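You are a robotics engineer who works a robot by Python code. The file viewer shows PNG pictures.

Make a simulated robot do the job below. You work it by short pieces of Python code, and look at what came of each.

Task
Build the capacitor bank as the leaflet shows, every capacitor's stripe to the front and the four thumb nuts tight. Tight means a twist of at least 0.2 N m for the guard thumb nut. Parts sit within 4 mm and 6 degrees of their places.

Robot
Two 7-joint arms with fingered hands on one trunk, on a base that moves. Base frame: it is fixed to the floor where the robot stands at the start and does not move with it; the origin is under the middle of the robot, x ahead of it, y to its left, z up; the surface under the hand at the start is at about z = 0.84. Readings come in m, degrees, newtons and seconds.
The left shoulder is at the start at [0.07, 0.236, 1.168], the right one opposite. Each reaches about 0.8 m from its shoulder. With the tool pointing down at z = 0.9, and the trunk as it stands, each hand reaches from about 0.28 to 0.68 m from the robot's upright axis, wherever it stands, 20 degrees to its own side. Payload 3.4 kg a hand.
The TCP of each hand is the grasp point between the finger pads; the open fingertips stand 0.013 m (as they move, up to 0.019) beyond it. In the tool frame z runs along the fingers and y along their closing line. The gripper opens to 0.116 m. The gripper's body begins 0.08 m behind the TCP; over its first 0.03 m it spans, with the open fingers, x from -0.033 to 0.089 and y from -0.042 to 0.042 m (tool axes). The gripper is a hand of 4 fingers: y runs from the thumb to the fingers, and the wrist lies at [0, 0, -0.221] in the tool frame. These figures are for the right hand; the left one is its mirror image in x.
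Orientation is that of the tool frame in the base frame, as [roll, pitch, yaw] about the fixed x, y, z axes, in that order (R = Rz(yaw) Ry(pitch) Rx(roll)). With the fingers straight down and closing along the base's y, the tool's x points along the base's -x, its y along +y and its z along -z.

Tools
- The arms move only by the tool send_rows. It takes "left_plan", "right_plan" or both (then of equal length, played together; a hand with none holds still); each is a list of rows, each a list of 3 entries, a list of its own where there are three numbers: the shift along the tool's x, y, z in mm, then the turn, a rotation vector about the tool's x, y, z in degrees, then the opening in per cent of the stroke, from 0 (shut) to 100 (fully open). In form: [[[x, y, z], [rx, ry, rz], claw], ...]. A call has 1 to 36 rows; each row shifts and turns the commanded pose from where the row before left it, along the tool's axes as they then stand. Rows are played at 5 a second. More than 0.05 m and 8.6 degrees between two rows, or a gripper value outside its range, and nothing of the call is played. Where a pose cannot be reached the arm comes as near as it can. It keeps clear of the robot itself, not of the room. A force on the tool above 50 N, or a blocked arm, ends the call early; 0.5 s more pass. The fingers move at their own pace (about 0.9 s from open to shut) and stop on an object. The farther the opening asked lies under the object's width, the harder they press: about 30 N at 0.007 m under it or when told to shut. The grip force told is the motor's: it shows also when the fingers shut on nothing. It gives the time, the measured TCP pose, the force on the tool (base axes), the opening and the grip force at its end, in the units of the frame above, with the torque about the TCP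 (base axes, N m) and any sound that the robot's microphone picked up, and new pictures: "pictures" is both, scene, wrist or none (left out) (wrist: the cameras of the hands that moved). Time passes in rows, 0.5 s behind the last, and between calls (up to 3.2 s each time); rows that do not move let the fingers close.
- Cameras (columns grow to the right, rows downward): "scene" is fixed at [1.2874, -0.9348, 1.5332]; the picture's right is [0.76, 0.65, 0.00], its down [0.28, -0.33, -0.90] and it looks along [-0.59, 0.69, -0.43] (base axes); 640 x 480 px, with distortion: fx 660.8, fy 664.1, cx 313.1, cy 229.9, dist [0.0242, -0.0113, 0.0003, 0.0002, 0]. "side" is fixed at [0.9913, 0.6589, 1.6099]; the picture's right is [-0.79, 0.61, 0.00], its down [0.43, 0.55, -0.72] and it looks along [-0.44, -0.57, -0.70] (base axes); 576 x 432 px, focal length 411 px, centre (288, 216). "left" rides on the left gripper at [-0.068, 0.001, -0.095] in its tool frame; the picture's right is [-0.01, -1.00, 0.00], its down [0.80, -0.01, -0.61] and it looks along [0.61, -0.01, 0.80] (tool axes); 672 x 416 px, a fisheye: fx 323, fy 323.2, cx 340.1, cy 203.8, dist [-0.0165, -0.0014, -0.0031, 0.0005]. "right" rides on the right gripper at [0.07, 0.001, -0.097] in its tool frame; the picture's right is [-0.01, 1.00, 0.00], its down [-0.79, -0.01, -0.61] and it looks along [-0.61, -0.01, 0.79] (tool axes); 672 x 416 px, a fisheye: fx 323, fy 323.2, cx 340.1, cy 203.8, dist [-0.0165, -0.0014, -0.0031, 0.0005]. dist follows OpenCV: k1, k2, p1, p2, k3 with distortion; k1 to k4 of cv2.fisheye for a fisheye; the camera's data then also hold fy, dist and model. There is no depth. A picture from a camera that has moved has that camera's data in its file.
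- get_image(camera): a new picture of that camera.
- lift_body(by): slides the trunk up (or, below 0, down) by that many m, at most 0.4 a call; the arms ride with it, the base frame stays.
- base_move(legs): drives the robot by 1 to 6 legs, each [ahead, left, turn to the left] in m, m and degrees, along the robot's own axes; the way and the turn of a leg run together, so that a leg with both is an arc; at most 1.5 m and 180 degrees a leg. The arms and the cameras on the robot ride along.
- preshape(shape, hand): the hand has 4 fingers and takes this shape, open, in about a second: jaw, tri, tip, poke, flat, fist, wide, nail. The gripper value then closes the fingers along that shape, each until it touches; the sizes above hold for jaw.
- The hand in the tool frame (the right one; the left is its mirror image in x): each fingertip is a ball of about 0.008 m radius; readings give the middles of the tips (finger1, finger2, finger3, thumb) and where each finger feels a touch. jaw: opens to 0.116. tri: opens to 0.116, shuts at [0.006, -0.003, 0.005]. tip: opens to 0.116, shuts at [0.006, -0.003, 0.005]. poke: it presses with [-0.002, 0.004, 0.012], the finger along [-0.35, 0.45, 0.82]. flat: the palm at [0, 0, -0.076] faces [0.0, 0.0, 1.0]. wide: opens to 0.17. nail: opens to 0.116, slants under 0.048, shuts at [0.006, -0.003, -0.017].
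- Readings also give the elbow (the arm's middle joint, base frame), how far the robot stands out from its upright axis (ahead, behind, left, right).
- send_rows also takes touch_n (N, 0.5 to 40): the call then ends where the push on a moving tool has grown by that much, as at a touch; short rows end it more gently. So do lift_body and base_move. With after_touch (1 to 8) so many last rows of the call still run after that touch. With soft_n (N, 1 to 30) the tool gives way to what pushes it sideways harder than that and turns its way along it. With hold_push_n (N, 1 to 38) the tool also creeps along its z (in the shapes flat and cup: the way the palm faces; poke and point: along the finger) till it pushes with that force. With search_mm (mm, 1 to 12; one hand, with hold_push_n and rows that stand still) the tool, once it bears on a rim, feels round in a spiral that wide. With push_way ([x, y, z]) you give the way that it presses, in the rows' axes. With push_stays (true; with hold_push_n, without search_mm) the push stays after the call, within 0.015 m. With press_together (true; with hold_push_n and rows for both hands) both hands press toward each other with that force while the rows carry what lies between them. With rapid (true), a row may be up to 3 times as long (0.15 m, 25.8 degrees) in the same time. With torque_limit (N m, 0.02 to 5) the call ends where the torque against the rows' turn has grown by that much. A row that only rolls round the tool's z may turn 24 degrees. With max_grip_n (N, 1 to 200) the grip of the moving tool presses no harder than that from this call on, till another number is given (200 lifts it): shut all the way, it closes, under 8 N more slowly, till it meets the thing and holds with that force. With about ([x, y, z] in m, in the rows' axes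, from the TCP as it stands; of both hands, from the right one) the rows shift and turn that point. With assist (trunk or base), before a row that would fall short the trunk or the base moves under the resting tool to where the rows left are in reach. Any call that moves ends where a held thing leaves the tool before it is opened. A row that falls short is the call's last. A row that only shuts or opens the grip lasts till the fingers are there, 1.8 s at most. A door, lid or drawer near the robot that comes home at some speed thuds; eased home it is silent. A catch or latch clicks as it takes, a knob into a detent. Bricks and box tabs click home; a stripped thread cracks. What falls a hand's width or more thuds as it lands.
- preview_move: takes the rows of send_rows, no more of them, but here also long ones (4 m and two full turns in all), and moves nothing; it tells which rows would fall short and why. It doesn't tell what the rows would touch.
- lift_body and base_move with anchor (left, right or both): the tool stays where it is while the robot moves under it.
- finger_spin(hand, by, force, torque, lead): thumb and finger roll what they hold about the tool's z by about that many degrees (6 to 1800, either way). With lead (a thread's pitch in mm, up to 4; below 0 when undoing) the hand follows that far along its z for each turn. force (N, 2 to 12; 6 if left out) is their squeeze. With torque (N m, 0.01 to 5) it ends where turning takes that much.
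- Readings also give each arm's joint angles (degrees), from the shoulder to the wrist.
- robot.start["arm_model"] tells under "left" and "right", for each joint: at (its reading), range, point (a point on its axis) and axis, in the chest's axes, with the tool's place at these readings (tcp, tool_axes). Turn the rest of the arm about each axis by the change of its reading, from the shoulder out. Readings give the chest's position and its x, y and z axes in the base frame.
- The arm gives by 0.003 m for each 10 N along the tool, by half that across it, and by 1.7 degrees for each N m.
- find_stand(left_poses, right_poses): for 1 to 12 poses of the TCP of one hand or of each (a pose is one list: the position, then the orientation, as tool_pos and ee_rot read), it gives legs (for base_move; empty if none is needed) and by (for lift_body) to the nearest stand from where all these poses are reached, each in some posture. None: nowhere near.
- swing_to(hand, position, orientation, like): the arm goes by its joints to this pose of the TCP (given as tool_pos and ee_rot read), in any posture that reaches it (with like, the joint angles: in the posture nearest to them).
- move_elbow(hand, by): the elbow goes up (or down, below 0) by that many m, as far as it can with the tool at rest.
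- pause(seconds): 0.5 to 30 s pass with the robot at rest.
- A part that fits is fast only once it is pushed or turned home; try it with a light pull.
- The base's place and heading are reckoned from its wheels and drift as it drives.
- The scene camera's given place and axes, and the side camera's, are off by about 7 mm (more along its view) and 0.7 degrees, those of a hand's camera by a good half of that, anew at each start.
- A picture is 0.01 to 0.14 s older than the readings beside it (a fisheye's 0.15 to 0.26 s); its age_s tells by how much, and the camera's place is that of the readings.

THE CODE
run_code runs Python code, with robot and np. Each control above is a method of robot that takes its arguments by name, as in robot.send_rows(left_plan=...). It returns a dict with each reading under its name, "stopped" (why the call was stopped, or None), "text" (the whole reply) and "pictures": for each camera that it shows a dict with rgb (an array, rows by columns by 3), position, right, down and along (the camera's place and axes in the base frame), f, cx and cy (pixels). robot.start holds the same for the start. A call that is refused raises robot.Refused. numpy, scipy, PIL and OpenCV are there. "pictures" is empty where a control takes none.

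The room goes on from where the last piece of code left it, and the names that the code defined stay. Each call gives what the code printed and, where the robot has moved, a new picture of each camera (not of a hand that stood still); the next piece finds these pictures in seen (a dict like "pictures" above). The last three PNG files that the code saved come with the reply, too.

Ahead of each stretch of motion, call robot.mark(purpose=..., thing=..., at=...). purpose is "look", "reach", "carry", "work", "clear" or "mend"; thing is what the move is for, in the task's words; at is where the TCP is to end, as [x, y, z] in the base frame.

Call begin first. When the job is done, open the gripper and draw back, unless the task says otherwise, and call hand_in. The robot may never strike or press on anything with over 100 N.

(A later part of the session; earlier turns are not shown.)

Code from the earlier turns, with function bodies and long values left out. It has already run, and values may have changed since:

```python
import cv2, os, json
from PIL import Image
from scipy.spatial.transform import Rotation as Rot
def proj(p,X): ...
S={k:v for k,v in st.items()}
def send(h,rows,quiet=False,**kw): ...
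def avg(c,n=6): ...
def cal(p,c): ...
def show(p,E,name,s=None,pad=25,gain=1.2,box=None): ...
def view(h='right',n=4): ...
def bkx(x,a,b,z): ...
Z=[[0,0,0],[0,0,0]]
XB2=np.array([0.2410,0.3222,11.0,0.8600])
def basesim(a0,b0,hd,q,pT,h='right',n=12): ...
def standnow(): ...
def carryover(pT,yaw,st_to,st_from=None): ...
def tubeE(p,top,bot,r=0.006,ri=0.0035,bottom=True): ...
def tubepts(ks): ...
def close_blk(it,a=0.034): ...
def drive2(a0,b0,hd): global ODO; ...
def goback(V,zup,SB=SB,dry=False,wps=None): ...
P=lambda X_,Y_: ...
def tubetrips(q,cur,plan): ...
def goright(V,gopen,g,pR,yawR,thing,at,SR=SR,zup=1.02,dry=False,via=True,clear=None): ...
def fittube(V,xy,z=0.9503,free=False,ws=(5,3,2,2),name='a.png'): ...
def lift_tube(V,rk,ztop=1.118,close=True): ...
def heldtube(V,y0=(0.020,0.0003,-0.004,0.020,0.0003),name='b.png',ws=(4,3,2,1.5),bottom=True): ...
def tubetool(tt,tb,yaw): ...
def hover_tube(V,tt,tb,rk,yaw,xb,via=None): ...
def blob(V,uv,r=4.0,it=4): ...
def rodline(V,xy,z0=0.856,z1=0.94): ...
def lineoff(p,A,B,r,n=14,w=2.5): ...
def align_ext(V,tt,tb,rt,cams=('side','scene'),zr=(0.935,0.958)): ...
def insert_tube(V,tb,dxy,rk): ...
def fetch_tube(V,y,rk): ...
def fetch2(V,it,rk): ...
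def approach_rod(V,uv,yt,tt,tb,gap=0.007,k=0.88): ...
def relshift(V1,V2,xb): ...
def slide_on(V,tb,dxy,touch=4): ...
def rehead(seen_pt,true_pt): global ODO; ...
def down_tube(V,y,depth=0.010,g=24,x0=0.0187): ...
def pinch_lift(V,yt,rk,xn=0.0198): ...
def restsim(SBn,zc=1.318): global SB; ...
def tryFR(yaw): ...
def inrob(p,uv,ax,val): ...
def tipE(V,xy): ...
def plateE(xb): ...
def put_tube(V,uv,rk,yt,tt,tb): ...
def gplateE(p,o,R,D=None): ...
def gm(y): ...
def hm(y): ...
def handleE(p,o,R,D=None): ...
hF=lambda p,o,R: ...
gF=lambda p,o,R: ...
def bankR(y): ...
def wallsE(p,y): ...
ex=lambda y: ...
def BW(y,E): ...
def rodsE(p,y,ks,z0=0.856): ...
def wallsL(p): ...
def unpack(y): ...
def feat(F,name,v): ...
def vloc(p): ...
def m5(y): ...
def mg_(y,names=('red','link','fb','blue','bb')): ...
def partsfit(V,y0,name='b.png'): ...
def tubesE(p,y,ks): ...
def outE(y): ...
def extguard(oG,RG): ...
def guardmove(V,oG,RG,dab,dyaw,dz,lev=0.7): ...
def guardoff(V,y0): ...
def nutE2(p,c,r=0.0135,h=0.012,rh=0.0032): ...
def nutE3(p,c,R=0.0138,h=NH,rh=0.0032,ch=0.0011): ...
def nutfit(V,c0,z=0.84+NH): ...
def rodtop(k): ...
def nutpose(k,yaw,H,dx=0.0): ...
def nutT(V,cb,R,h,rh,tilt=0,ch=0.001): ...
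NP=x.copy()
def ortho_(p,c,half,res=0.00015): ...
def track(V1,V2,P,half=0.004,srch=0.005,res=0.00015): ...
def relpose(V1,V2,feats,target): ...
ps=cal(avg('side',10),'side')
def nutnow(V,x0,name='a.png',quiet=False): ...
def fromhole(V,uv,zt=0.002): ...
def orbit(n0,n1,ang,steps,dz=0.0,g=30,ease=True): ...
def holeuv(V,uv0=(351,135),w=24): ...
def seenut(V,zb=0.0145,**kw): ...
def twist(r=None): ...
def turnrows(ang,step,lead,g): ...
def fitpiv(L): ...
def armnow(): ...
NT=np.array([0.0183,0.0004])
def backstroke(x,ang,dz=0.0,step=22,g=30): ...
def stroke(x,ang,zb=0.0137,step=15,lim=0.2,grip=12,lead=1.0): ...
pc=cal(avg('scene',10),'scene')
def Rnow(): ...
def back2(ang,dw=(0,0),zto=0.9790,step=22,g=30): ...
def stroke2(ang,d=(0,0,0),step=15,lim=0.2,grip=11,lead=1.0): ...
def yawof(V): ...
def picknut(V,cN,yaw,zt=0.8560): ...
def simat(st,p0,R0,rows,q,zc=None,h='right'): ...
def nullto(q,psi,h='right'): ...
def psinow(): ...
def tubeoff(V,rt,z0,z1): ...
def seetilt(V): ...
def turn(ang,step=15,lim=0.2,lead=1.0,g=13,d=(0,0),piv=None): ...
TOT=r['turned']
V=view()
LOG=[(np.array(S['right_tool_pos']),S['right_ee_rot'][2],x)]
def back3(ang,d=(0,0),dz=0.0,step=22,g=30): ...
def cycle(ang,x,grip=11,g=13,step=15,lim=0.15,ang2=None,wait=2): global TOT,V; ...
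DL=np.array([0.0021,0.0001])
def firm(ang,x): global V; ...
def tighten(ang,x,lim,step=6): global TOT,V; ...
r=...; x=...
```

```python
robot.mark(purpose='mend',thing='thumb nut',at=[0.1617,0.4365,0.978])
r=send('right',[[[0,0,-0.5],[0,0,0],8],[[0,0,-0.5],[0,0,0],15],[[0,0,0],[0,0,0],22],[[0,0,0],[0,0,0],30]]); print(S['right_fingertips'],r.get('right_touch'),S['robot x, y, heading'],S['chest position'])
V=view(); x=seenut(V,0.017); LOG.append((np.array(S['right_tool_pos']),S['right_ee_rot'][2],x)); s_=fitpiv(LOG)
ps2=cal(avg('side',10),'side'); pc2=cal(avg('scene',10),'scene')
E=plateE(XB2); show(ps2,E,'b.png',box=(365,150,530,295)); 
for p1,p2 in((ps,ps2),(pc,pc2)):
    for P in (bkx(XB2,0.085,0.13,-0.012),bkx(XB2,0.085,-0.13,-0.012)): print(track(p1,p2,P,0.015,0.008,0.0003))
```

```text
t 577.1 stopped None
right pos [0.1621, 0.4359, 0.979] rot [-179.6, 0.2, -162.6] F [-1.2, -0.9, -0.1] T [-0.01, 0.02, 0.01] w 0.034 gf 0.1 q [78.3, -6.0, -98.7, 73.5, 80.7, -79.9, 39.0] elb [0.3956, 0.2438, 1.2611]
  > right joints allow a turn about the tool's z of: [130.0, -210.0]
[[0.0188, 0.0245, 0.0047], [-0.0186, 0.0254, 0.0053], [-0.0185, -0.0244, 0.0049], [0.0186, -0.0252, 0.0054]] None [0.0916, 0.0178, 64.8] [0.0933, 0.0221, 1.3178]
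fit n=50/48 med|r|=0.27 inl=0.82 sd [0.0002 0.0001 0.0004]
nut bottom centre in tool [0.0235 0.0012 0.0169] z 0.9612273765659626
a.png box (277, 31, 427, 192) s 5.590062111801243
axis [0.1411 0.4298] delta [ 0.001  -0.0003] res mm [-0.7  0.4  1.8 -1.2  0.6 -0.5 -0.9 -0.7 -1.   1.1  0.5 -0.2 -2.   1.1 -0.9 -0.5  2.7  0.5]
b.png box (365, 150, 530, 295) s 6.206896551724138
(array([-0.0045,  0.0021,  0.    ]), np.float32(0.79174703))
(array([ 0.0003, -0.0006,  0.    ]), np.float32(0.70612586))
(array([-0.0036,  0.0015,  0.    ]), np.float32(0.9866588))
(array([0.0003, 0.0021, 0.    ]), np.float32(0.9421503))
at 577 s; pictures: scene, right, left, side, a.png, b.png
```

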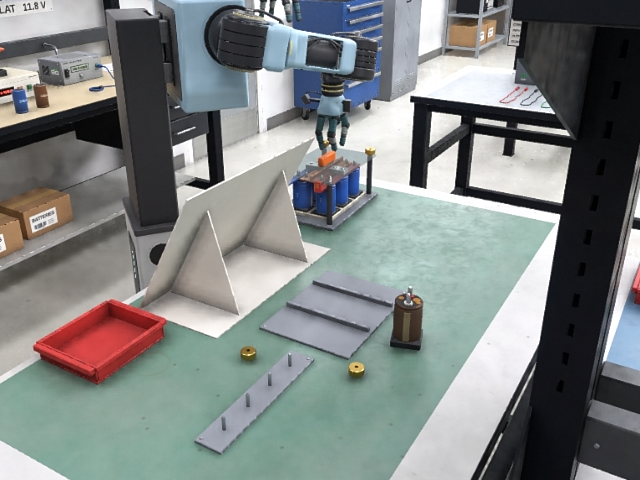

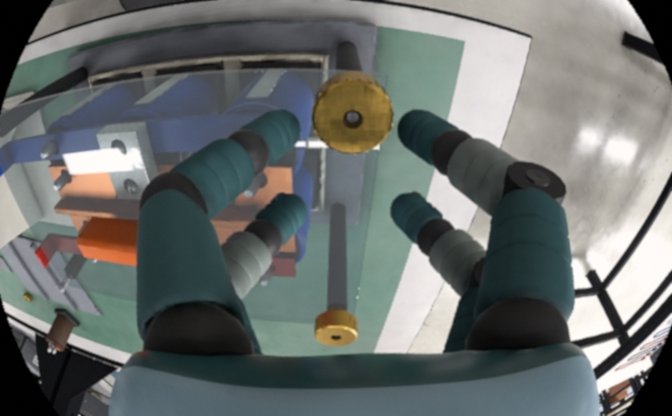

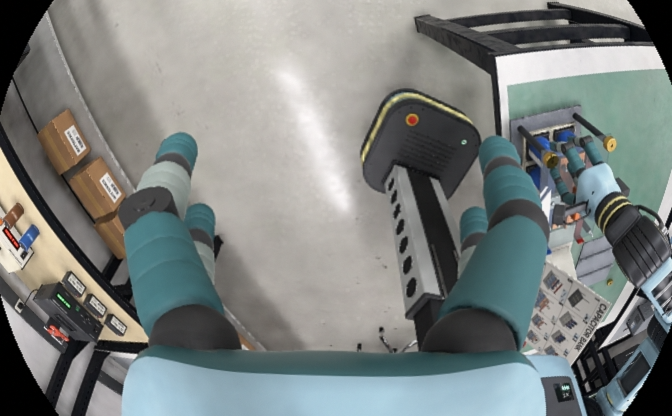

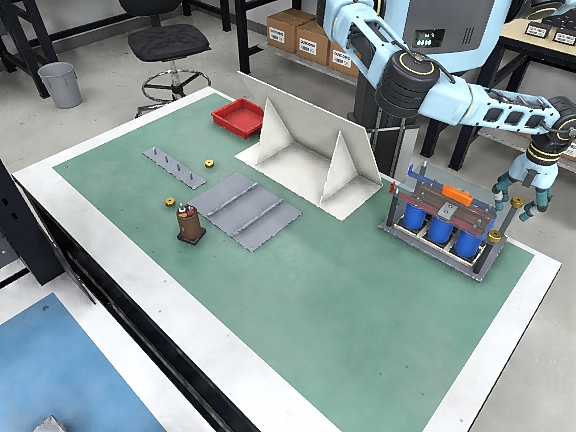

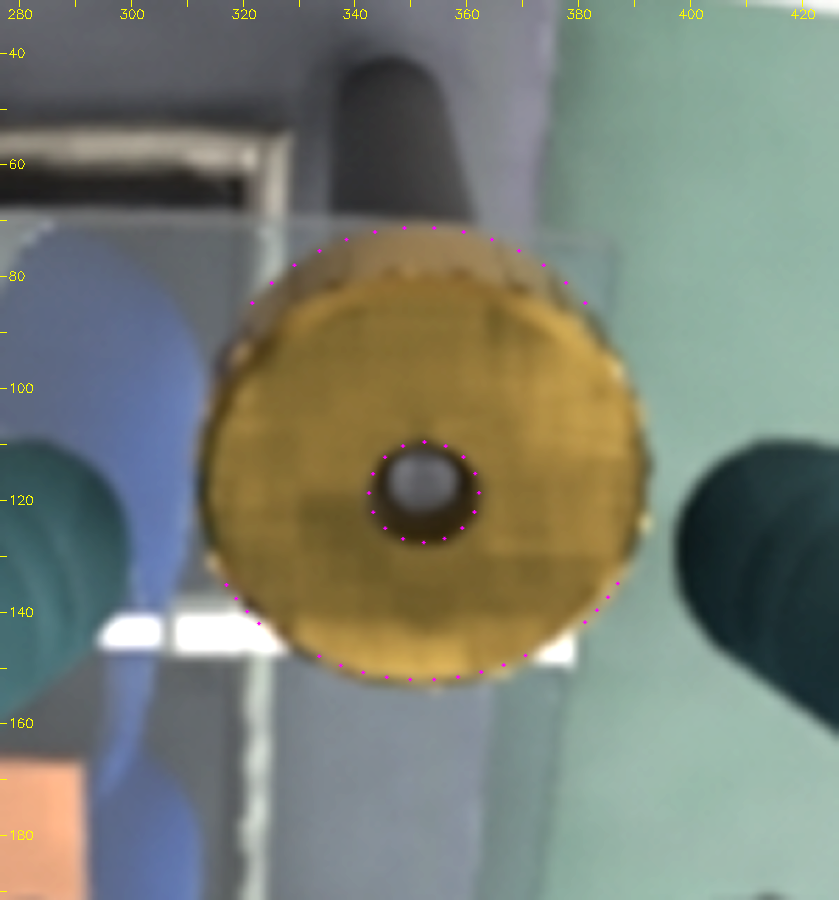

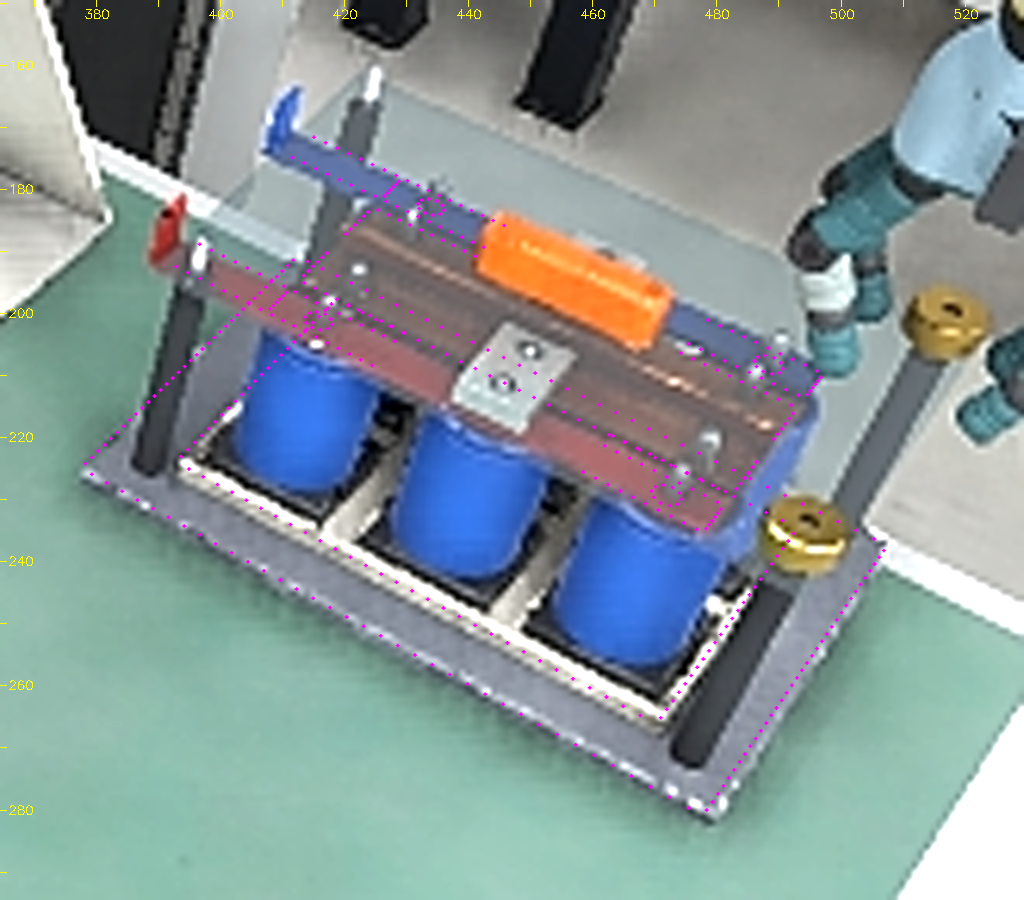

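```python
d=np.r_[(x[:2]-[0.0180,0.0003])*0.85,0.0012]*1000; print(d)
r=send('right',[[[d[0]*0.6,d[1]*0.6,0],[0,0,0],30],[[d[0]*0.4,d[1]*0.4,d[2]],[0,0,0],27]],quiet=True)
V=view(); x=seenut(V,0.016,quiet=True)
d=np.r_[(x[:2]-[0.0180,0.0003])*0.6,np.clip((x[2]-0.0152)*0.7,-0.001,0.0012)]*1000; print(d); assert abs(d).max()<2
robot.mark(purpose='work',thing='thumb nut',at=[0.157,0.434,0.977])
r=send('right',[[[*map(float,d)],[0,0,0],20]]+[Z+[0]]*6,max_grip_n=40); print(S['right_fingertips'],r.get('right_touch')); twist(r)
V=view(); x=seenut(V,0.015)
```

```text
[4.6827 0.7445 1.2   ]
fit n=49/48 med|r|=0.21 inl=0.88 sd [0.0002 0.0001 0.0004]
nut bottom centre in tool [0.0187 0.0012 0.0162] z 0.9617272355382875
[0.4035 0.5581 0.6765]
t 580.4 stopped None
right pos [0.1568, 0.4361, 0.9769] rot [-179.8, 0.2, -162.5] F [-0.5, 0.2, 0.1] T [0.08, -0.03, 0.05] w 0.0121 gf 30.2 q [78.1, -7.0, -98.8, 72.8, 80.5, -79.8, 39.2] elb [0.3902, 0.2457, 1.2568]
  > right joints allow a turn about the tool's z of: [130.0, -210.0]
[[0.0194, 0.0139, 0.0024], [-0.0191, 0.0025, 0.0048], [-0.0194, -0.0034, 0.0043], [0.0188, -0.0144, 0.0017]] [[0.0189, 0.0127, 0.0027], None, None, [0.0196, -0.0121, 0.0024]]
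  force in tool [-0.1 -0.1 -1.3] twist on the hand about the nut 0.048
fit n=48/48 med|r|=0.19 inl=0.96 sd [0.0002 0.0001 0.0003]
nut bottom centre in tool [ 0.018  -0.0004  0.0151] z 0.9623044438702214
a.png box (273, 47, 422, 207) s 5.625
at 580 s; pictures: scene, right, side, a.png
```

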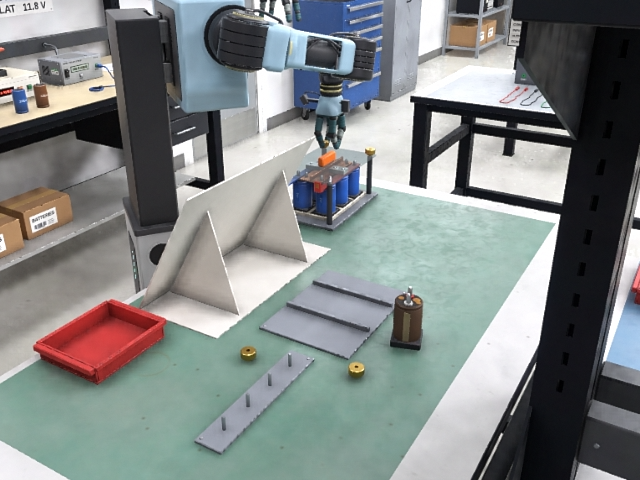

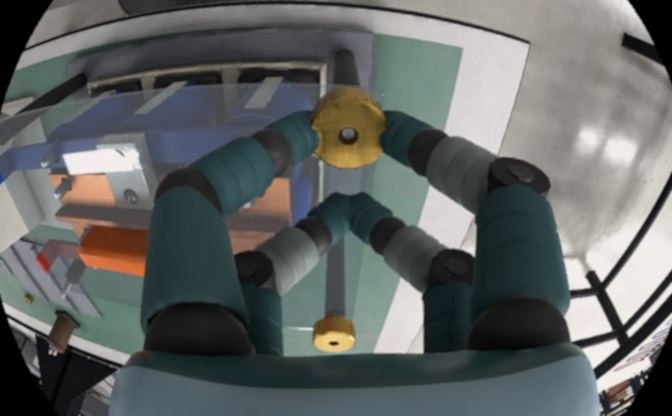

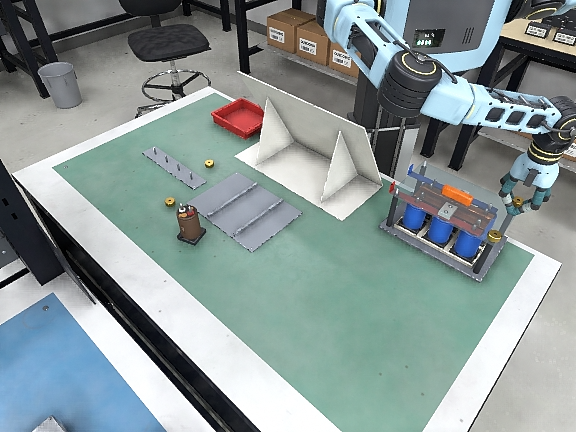

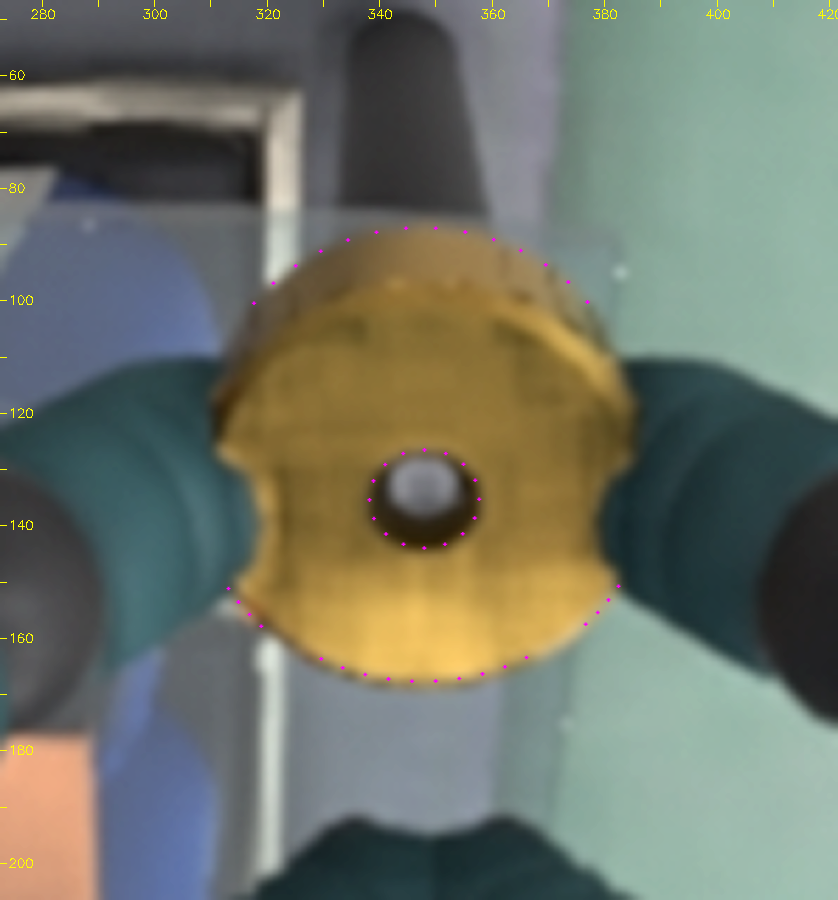

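```python
r,x=tighten(15,x,0.28,step=3); print(S['right_fingertips'])
```

```text
turned 15.1 1246.8999999999999 None [0.1615, 0.4317, 0.9761] F [6.0, 0.3, 0.0] T [0.02, -0.01, 0.13] q7 54.9 [[0.0189, 0.0119, 0.0027], None, None, [0.0179, -0.0126, 0.0027]]
  force in tool [-6.  0.  0.] twist on the hand about the nut 0.131
fit n=48/48 med|r|=0.17 inl=0.85 sd [0.0002 0.0001 0.0003]
nut bottom centre in tool [ 0.0207 -0.0002  0.0149] z 0.9614539108534161
a.png box (273, 40, 423, 201) s 5.590062111801243
[[0.0194, 0.0139, 0.0024], [-0.0191, 0.0025, 0.0048], [-0.0194, -0.0034, 0.0043], [0.0185, -0.0134, 0.0021]]
at 582 s; pictures: scene, right, side, a.png
```

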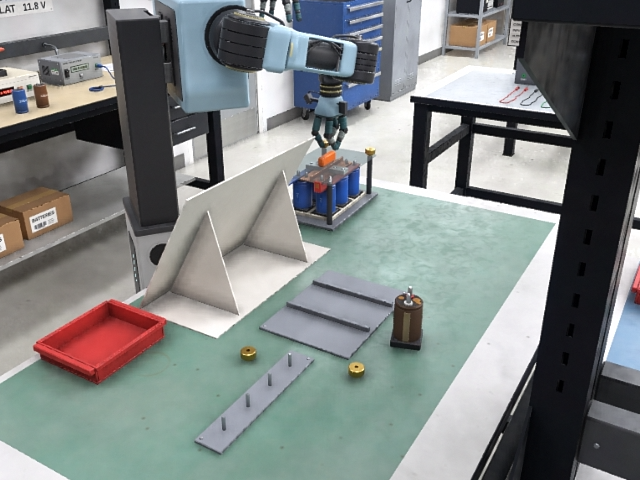

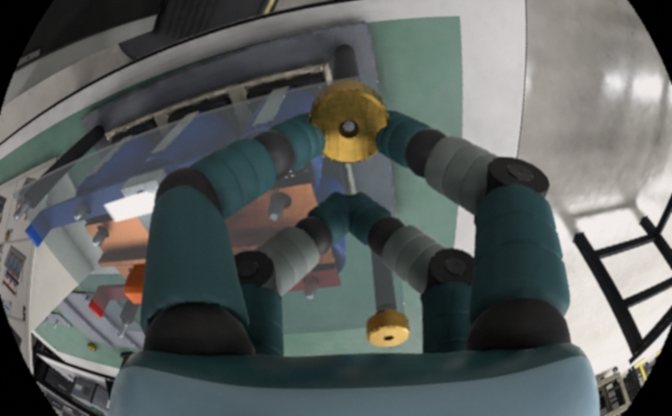

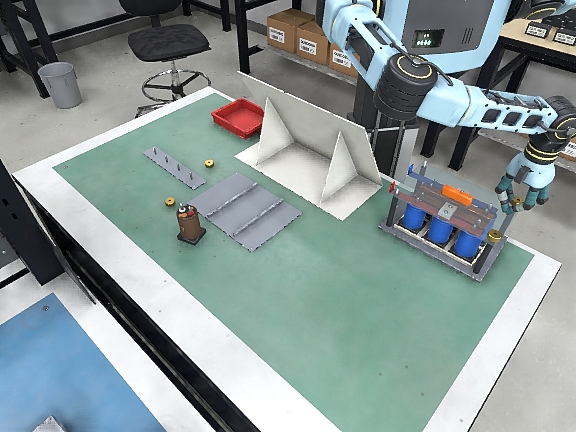

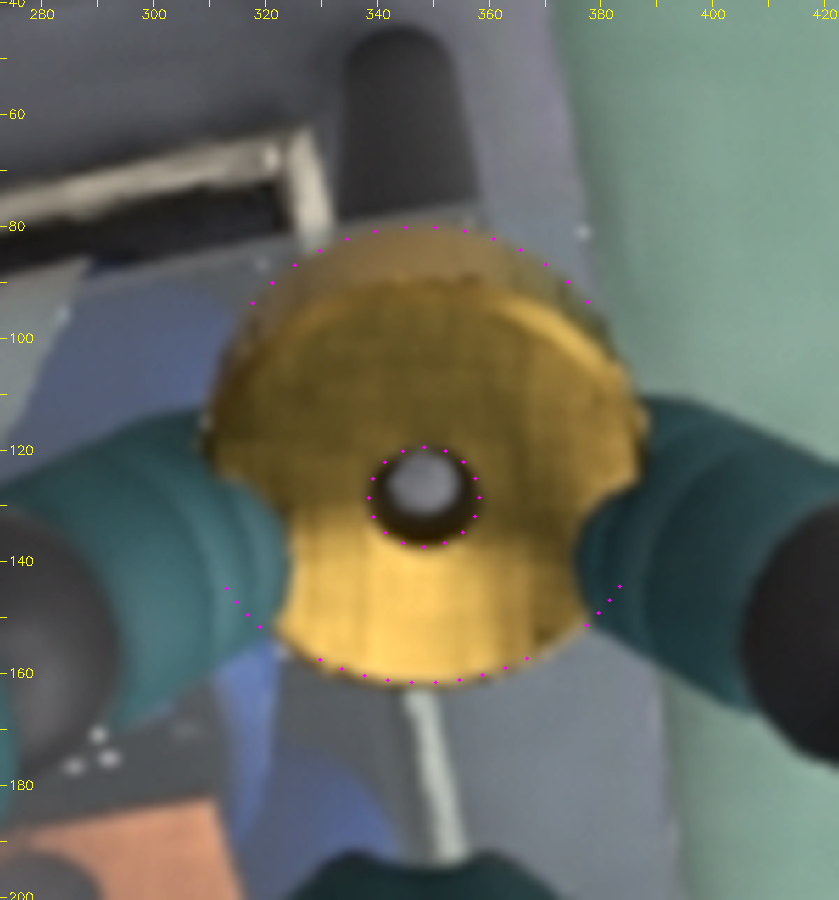

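```python
r=send('right',[Z+[15],Z+[26]],max_grip_n=18); 
V=view(); x=seenut(V,0.016,quiet=True)
d=np.r_[(x[:2]-[0.0178,0.0003])*0.7,np.clip((x[2]-0.0142)*0.8,-0.001,0.0015)]*1000; print(d); assert abs(d).max()<3
r=send('right',[[[*map(float,d)],[0,0,0],22]]+[Z+[10]]*4,max_grip_n=18); print(S['right_fingertips'],r.get('right_touch')); twist(r)
V=view(); x=seenut(V,0.015)
```

```text
t 583.9 stopped None
right pos [0.1615, 0.4309, 0.977] rot [-179.7, 0.2, -177.6] F [-0.2, 0.0, 0.3] T [-0.01, -0.01, -0.03] w 0.0307 gf 0.1 q [77.2, -5.8, -97.8, 74.5, 79.3, -80.7, 54.7] elb [0.3961, 0.2429, 1.2554]
  > right joints allow a turn about the tool's z of: [120.0, -220.0]
fit n=50/48 med|r|=0.23 inl=0.92 sd [0.0002 0.0001 0.0003]
nut bottom centre in tool [ 0.02   -0.0005  0.015 ] z 0.9634827227602879
[ 1.5483 -0.5349  0.6422]
t 585.3 stopped None
right pos [0.1559, 0.4287, 0.9766] rot [-179.7, 0.3, -177.7] F [0.6, 0.5, 0.0] T [0.02, 0.02, -0.02] w 0.0194 gf 18.4 q [77.1, -6.3, -97.8, 74.4, 79.2, -80.8, 55.2] elb [0.394, 0.2456, 1.2531]
  > right joints allow a turn about the tool's z of: [120.0, -220.0]
[[0.0188, 0.0182, 0.0042], [-0.0191, 0.0065, 0.0002], [-0.0192, -0.004, -0.0002], [0.0195, -0.0178, 0.0035]] [[0.0191, 0.0138, 0.0039], None, None, [0.0179, -0.0131, 0.0038]]
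  force in tool [-0.1  0.5 -0.3] twist on the hand about the nut -0.011
fit n=51/48 med|r|=0.21 inl=0.82 sd [0.0002 0.0001 0.0003]
nut bottom centre in tool [0.0158 0.0005 0.015 ] z 0.9619426846582807
a.png box (275, 52, 424, 212) s 5.625
at 585 s; pictures: scene, right, side, a.png
```

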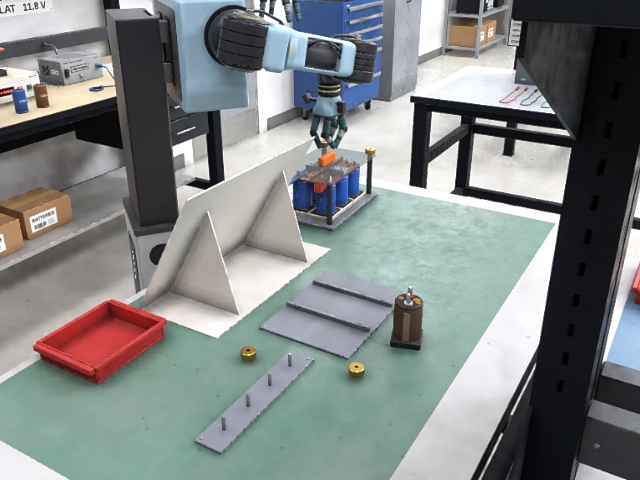

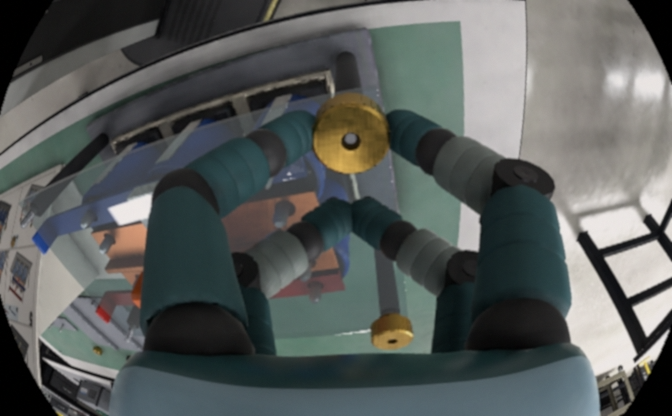

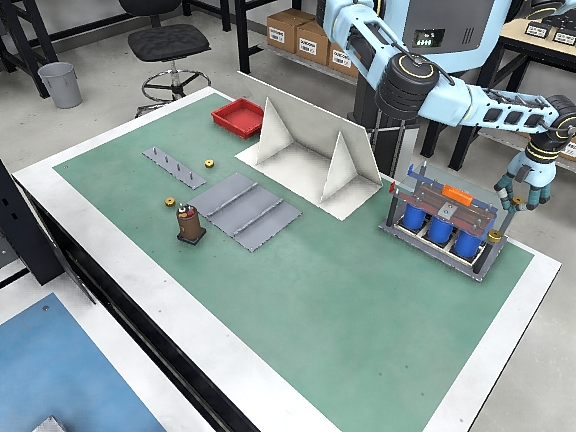

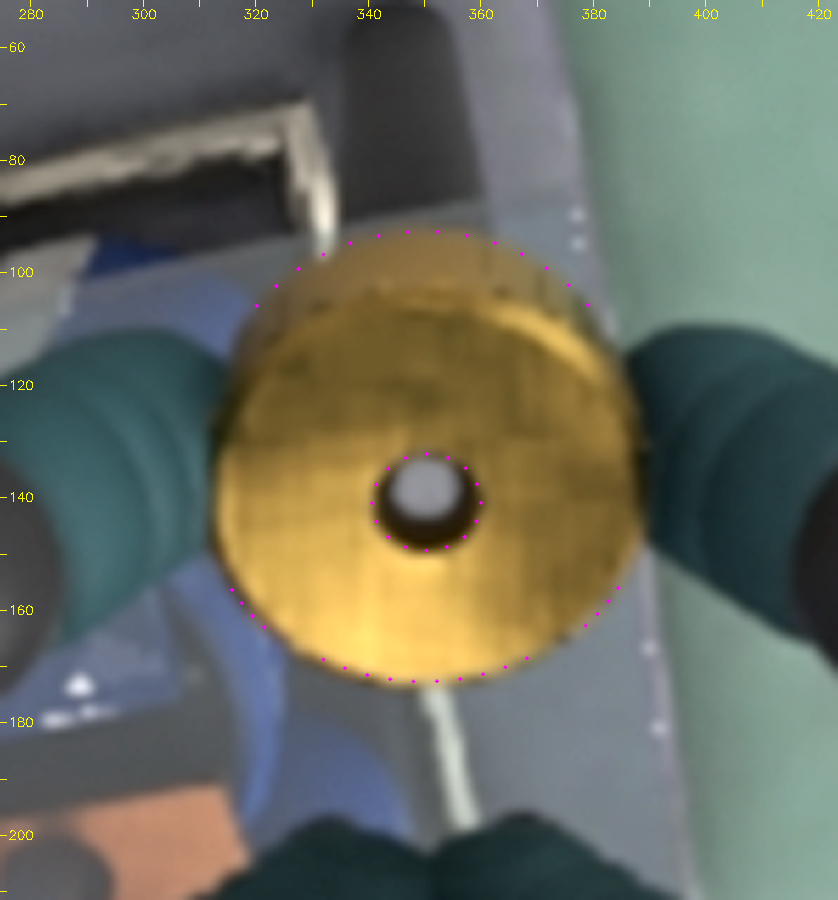

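```python
def tstep(ang,x,g=10,dx=0.0,dz=0.0,lim=0.3,step=4):
    global V,TOT
    n=int(np.ceil(ang/step)); y0=S['right_ee_rot'][2]
    rows=[[[dx/n,0,dz/n],[0,0,ang/n],g] for i in range(n)]
    r=send('right',rows,about=[*map(float,x[:2]+DL),0.0],torque_limit=lim,quiet=True); a=round((y0-S['right_ee_rot'][2]+10)%360-10,1); TOT+=a
    print('  turned',a,round(TOT),r['stopped'],S['right_tool_pos'],'T',S['right_wrist_torque'],'q7',S['right_joint angles'][6],'gf',S['right_grip_force'],'tips',S['right_fingertips'][0],S['right_fingertips'][3],r.get('right_touch')); r['twist']=twist(r)
    V=view(); return r,seenut(V,0.015)
r,x=tstep(20,x,dz=0.7)
```

```text
turned 19.6 1266 None [0.1511, 0.4249, 0.9754] T [0.03, -0.01, 0.13] q7 75.9 gf 18.4 tips [0.0188, 0.0182, 0.0042] [0.0193, -0.0162, 0.0026] [[0.0164, 0.0129, 0.0034], None, None, [0.017, -0.0126, 0.0024]]
  force in tool [ 4.6 -0.7  0.2] twist on the hand about the nut 0.117
fit n=51/48 med|r|=0.18 inl=0.92 sd [0.0002 0.0001 0.0003]
nut bottom centre in tool [0.0121 0.0007 0.0147] z 0.9627149657709022
a.png box (276, 62, 424, 221) s 5.660377358490566
at 587 s; pictures: scene, right, side, a.png
```

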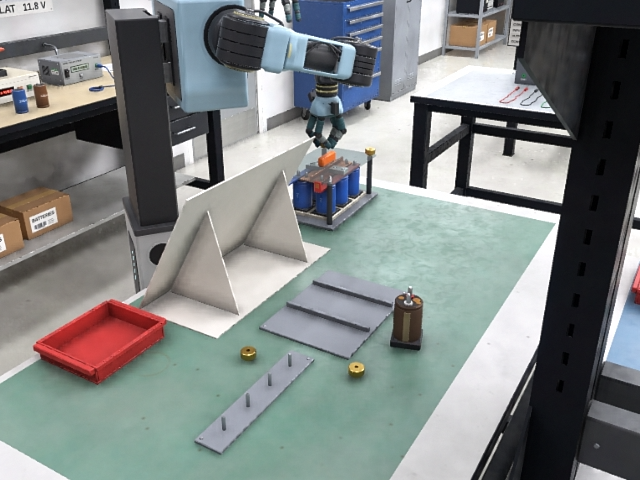

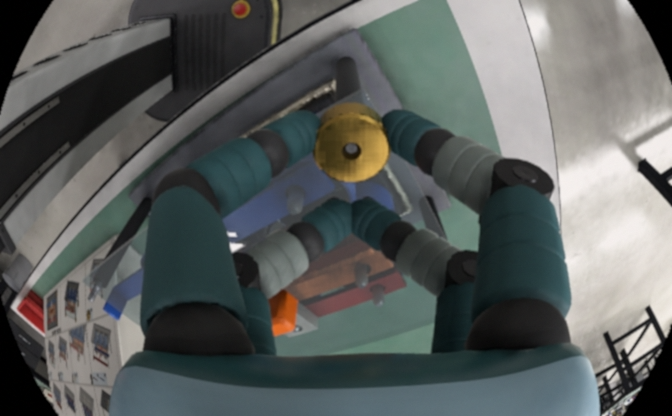

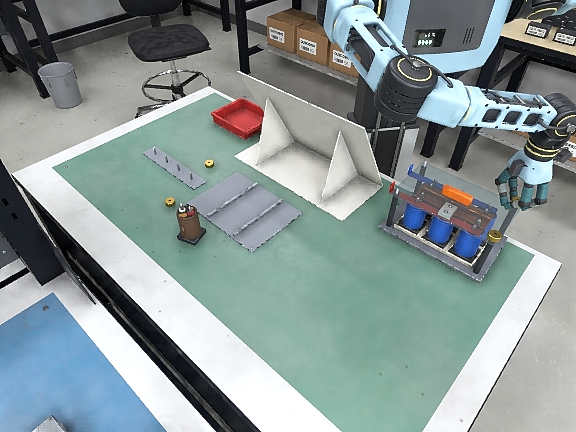

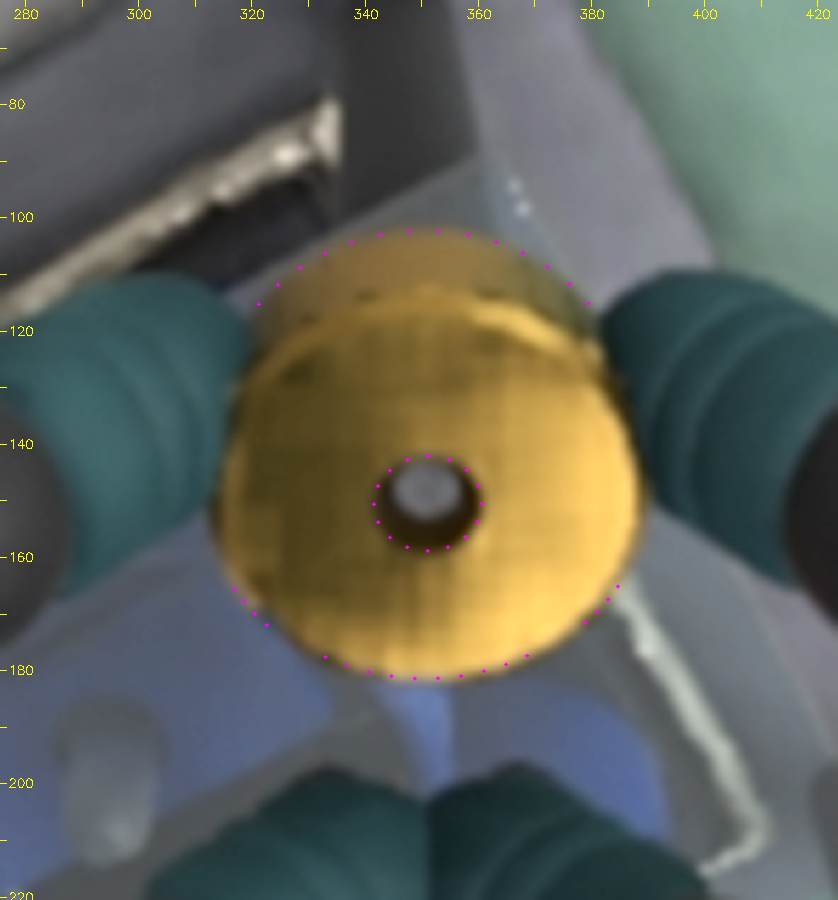

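```python
XN=np.array([0.0185,0.0003])
def centre(zb=0.0150,tol=0.0008,tries=2,g=27):
    global V
    for k in range(tries+1):
        V=view(); x=seenut(V,0.0155,quiet=True); e=np.r_[x[:2]-XN,x[2]-zb]
        if (abs(e[0])<tol and abs(e[1])<0.0015 and abs(e[2])<0.0011) or k==tries: return x
        d=e*[0.75,0.7,0.7]*1000; print('  centre by',d.round(1)); assert abs(d).max()<7
        send('right',[[[*map(float,d)],[0,0,0],g],Z+[g]],quiet=True)
r=send('right',[Z+[18],Z+[27],Z+[27],Z+[27]],quiet=True)
x=centre(); print(S['right_ft_force'],S['right_tool_pos'])
```

```text
fit n=49/48 med|r|=0.23 inl=0.96 sd [0.0002 0.0001 0.0003]
nut bottom centre in tool [0.0128 0.0005 0.0151] z 0.962477596729055
  centre by [-4.3  0.1  0.1]
fit n=50/48 med|r|=0.28 inl=0.80 sd [0.0002 0.0001 0.0004]
nut bottom centre in tool [0.018  0.001  0.0146] z 0.9626994613592276
[-0.4, 0.6, 1.2] [0.158, 0.4235, 0.9758]
at 590 s; pictures: scene, right, side
```

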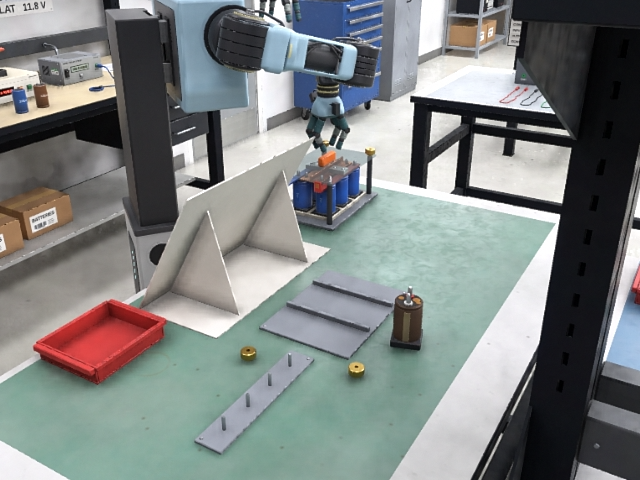

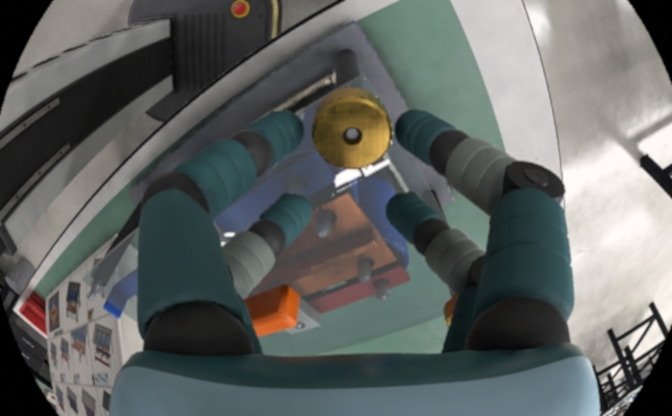

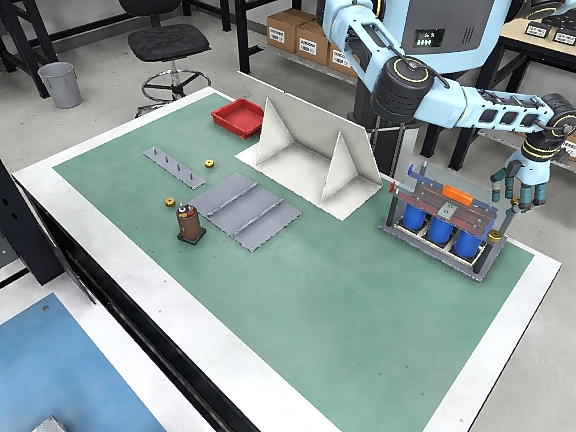

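```python
def knurl(V,x,name=None):
    Rn=V['tR']*Rot.from_euler('x',180,degrees=True); o=V['tp']+V['tR'].apply(x); A=np.radians(np.arange(-75,75.01,0.5)); hs=np.linspace(0.001,0.0122,30)
    P=np.array([[o+Rn.apply([NP[2]*np.cos(a),NP[2]*np.sin(a),h]) for a in A] for h in hs]); uv=proj(V,P.reshape(-1,3)).reshape(len(hs),len(A),2).astype(np.float32)
    return cv2.remap(V['rgb'].astype(np.float32),uv[...,0],uv[...,1],cv2.INTER_CUBIC)
def kshow(L,name='b.png'):
    im=np.vstack([np.vstack([np.clip((k.mean(2)-cv2.GaussianBlur(k.mean(2),(0,0),sigmaX=14,sigmaY=0.1))*8+128,0,255),np.zeros((2,k.shape[1]))]) for k in L])
    Image.fromarray(cv2.resize(im.astype(np.uint8),None,fx=4,fy=4,interpolation=cv2.INTER_CUBIC)).save(name)
r=send('right',[Z+[10]]*5,max_grip_n=25,quiet=True); print(S['right_grip_force'],S['right_fingertips'],r.get('right_touch')); twist(r)
V=view(n=8); x=seenut(V,0.015,quiet=True); KN=[knurl(V,x)]
if abs(x[0]-XN[0])<0.0015:
    r,x=tstep(11,x,dx=(x[0]-XN[0])*700,step=3); KN.append(knurl(V,x)); kshow(KN)
```

```text
5.7 [[0.0196, 0.0106, 0.0023], [-0.0186, 0.0059, 0.0004], [-0.02, -0.0023, 0.0], [0.0181, -0.0114, 0.0027]] [[0.0198, 0.0095, 0.0032], None, None, [0.0193, -0.0097, 0.0025]]
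  force in tool [-6.4 -0.  -1.5] twist on the hand about the nut -0.051
fit n=22/48 med|r|=0.50 inl=0.73 sd [0.0006 0.0001 0.0012]
nut bottom centre in tool [ 0.0109 -0.001   0.0161] z 0.9611983397198259
at 591 s; pictures: scene, right, side
```

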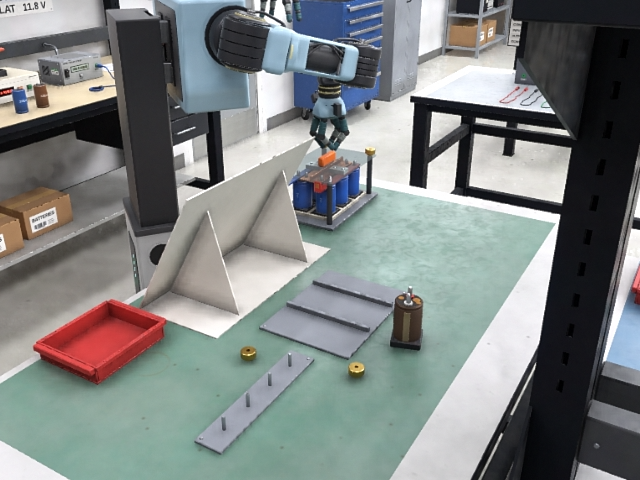

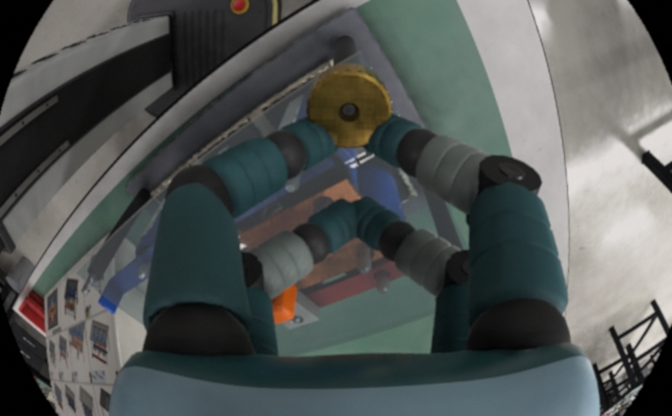

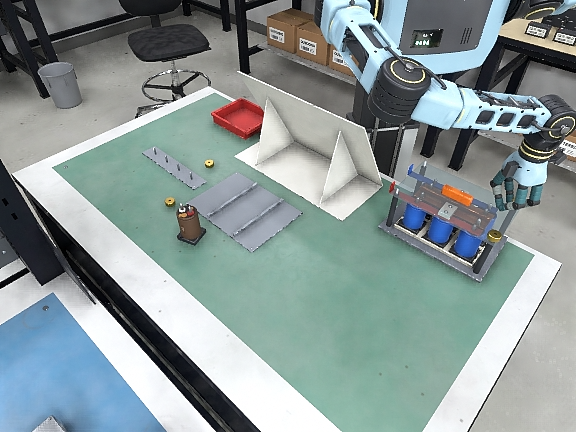

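```python
print(S['right_tool_pos'])
robot.mark(purpose='mend',thing='thumb nut',at=[0.158,0.4235,0.9758])
r=send('right',[Z+[16],Z+[22],Z+[27],Z+[27],Z+[27]],max_grip_n=12)
x=centre(); print(S['right_ft_force'],S['right_tool_pos'])
show(V,nutT(V,x,*NP[2:]),'a.png',pad=40)
```

```text
[0.1652, 0.4214, 0.9756]
t 594.0 stopped None
right pos [0.1637, 0.421, 0.9762] rot [-179.8, 0.5, 162.3] F [-1.2, 1.1, 1.2] T [-0.06, 0.06, 0.0] w 0.0319 gf 0.1 q [75.8, -3.9, -96.5, 77.8, 77.1, -82.2, 76.3] elb [0.4038, 0.2398, 1.2506]
  > right joints allow a turn about the tool's z of: [100.0, -240.0]
fit n=48/48 med|r|=0.15 inl=0.77 sd [0.0001 0.0001 0.0003]
nut bottom centre in tool [0.025  0.     0.0134] z 0.9637406748693519
  centre by [ 4.9 -0.2 -1.1]
fit n=50/48 med|r|=0.32 inl=0.76 sd [0.0002 0.0001 0.0005]
nut bottom centre in tool [0.0159 0.0008 0.0153] z 0.9640881523719783
  centre by [-1.9  0.4  0.2]
fit n=49/48 med|r|=0.29 inl=0.80 sd [0.0002 0.0001 0.0004]
nut bottom centre in tool [0.016  0.0009 0.0149] z 0.9641715850992717
[0.7, 0.0, -0.2] [0.1558, 0.4233, 0.9765]
a.png box (276, 52, 425, 212) s 5.625
at 595 s; pictures: scene, right, side, a.png
```

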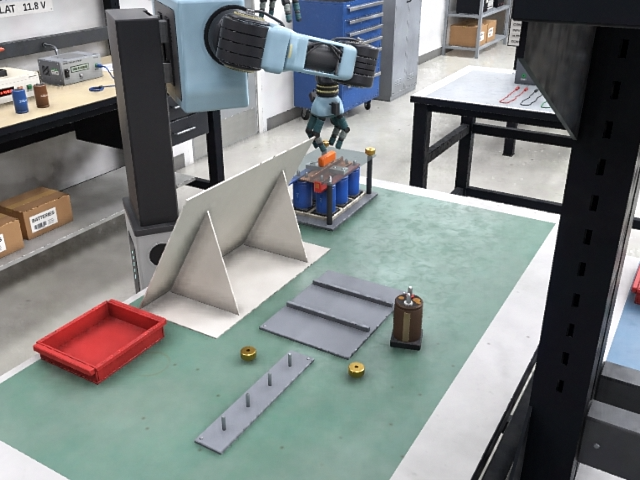

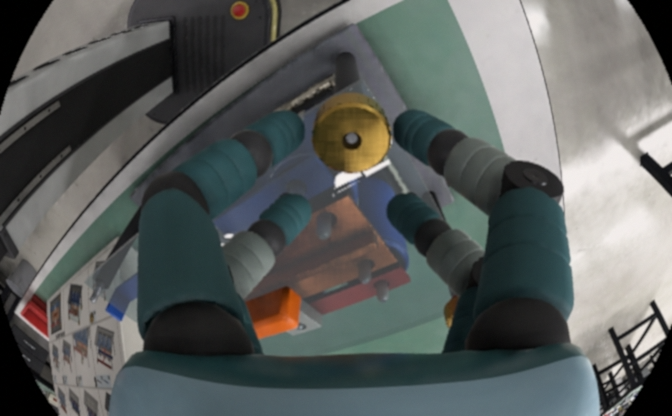

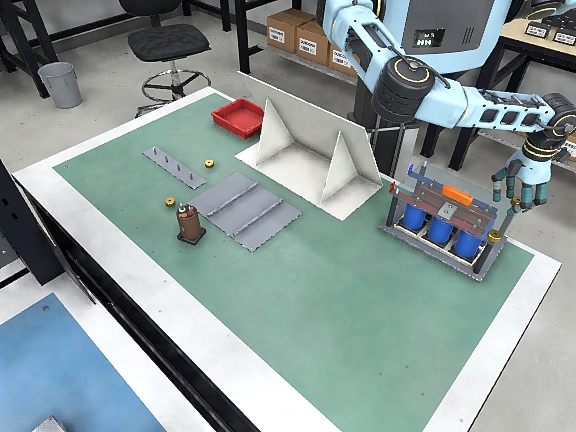

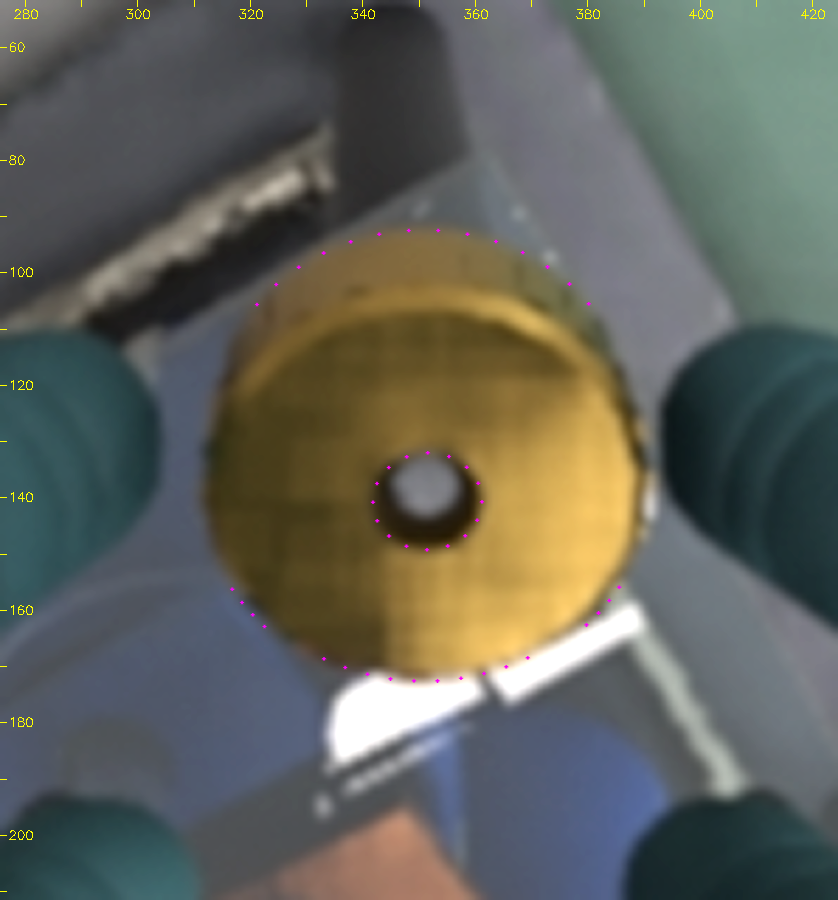

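```python
r=send('right',[[[-1.3,0.2,0],[0,0,0],27],[[-1.2,0.2,0],[0,0,0],25],Z+[23],Z+[23],Z+[23]])
V=view(); x=seenut(V,0.015,quiet=True)
```

```text
t 596.5 stopped None
right pos [0.159, 0.4225, 0.9757] rot [-179.9, 0.0, 162.3] F [0.1, -0.9, 1.9] T [-0.02, 0.02, 0.0] w 0.026 gf 0.0 q [75.5, -4.4, -96.2, 77.4, 76.8, -82.0, 76.4] elb [0.4027, 0.2398, 1.2456]
  > right joints allow a turn about the tool's z of: [100.0, -240.0]
fit n=49/48 med|r|=0.23 inl=0.80 sd [0.0002 0.0001 0.0004]
nut bottom centre in tool [ 0.0206 -0.      0.0141] z 0.9630018492149072
at 597 s; pictures: scene, right, side
```

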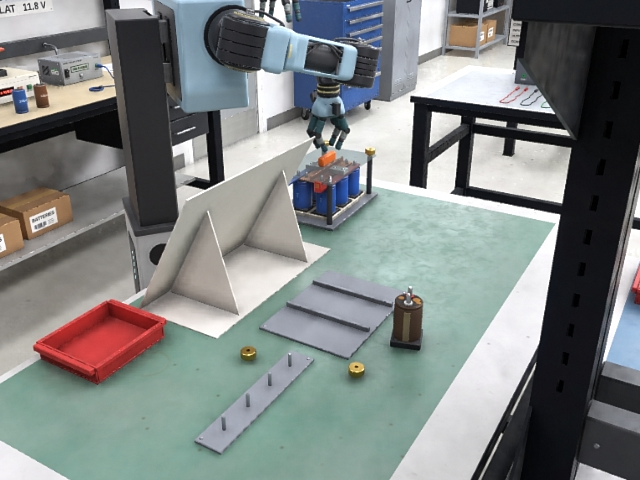

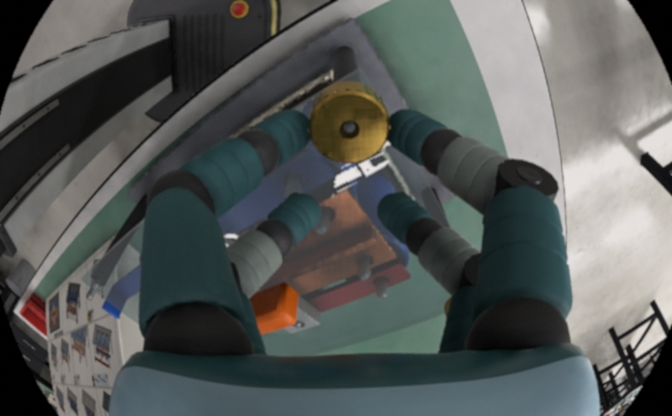

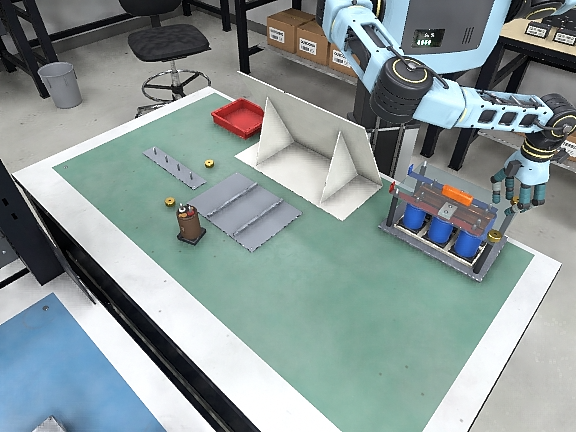

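```python
r=send('right',[[[2.1,0,-0.5],[0,0,0],24]]+[Z+[24]]*4,quiet=True)
V=view(); x=seenut(V,0.015,quiet=True); print(S['right_tool_pos'],S['right_ft_force'])
if abs(x[0]-XN[0])<0.001:
    robot.mark(purpose='work',thing='thumb nut',at=[0.157,0.423,0.976])
    r=send('right',[Z+[20],Z+[13],Z+[13],Z+[13]],max_grip_n=12,quiet=True); print(S['right_grip_force'],S['right_fingertips'],r.get('right_touch')); twist(r)
    V=view(); x=seenut(V,0.015)
```

```text
fit n=48/48 med|r|=0.27 inl=0.81 sd [0.0002 0.0001 0.0004]
nut bottom centre in tool [0.0182 0.0008 0.0143] z 0.962875477464168
[0.1575, 0.4227, 0.9766] [-0.4, 0.2, 2.4]
11.6 [[0.0189, 0.0162, 0.004], [-0.0192, 0.0056, 0.0003], [-0.0189, -0.0061, 0.0016], [0.0182, -0.0163, 0.0034]] [[0.0188, 0.013, 0.0041], None, None, [0.0192, -0.0127, 0.0042]]
  force in tool [-0.7  0.4 -0.4] twist on the hand about the nut 0.027
fit n=51/48 med|r|=0.26 inl=0.76 sd [0.0002 0.0001 0.0004]
nut bottom centre in tool [0.0187 0.0004 0.014 ] z 0.9633773574307954
a.png box (275, 46, 425, 207) s 5.590062111801243
at 599 s; pictures: scene, right, side, a.png
```

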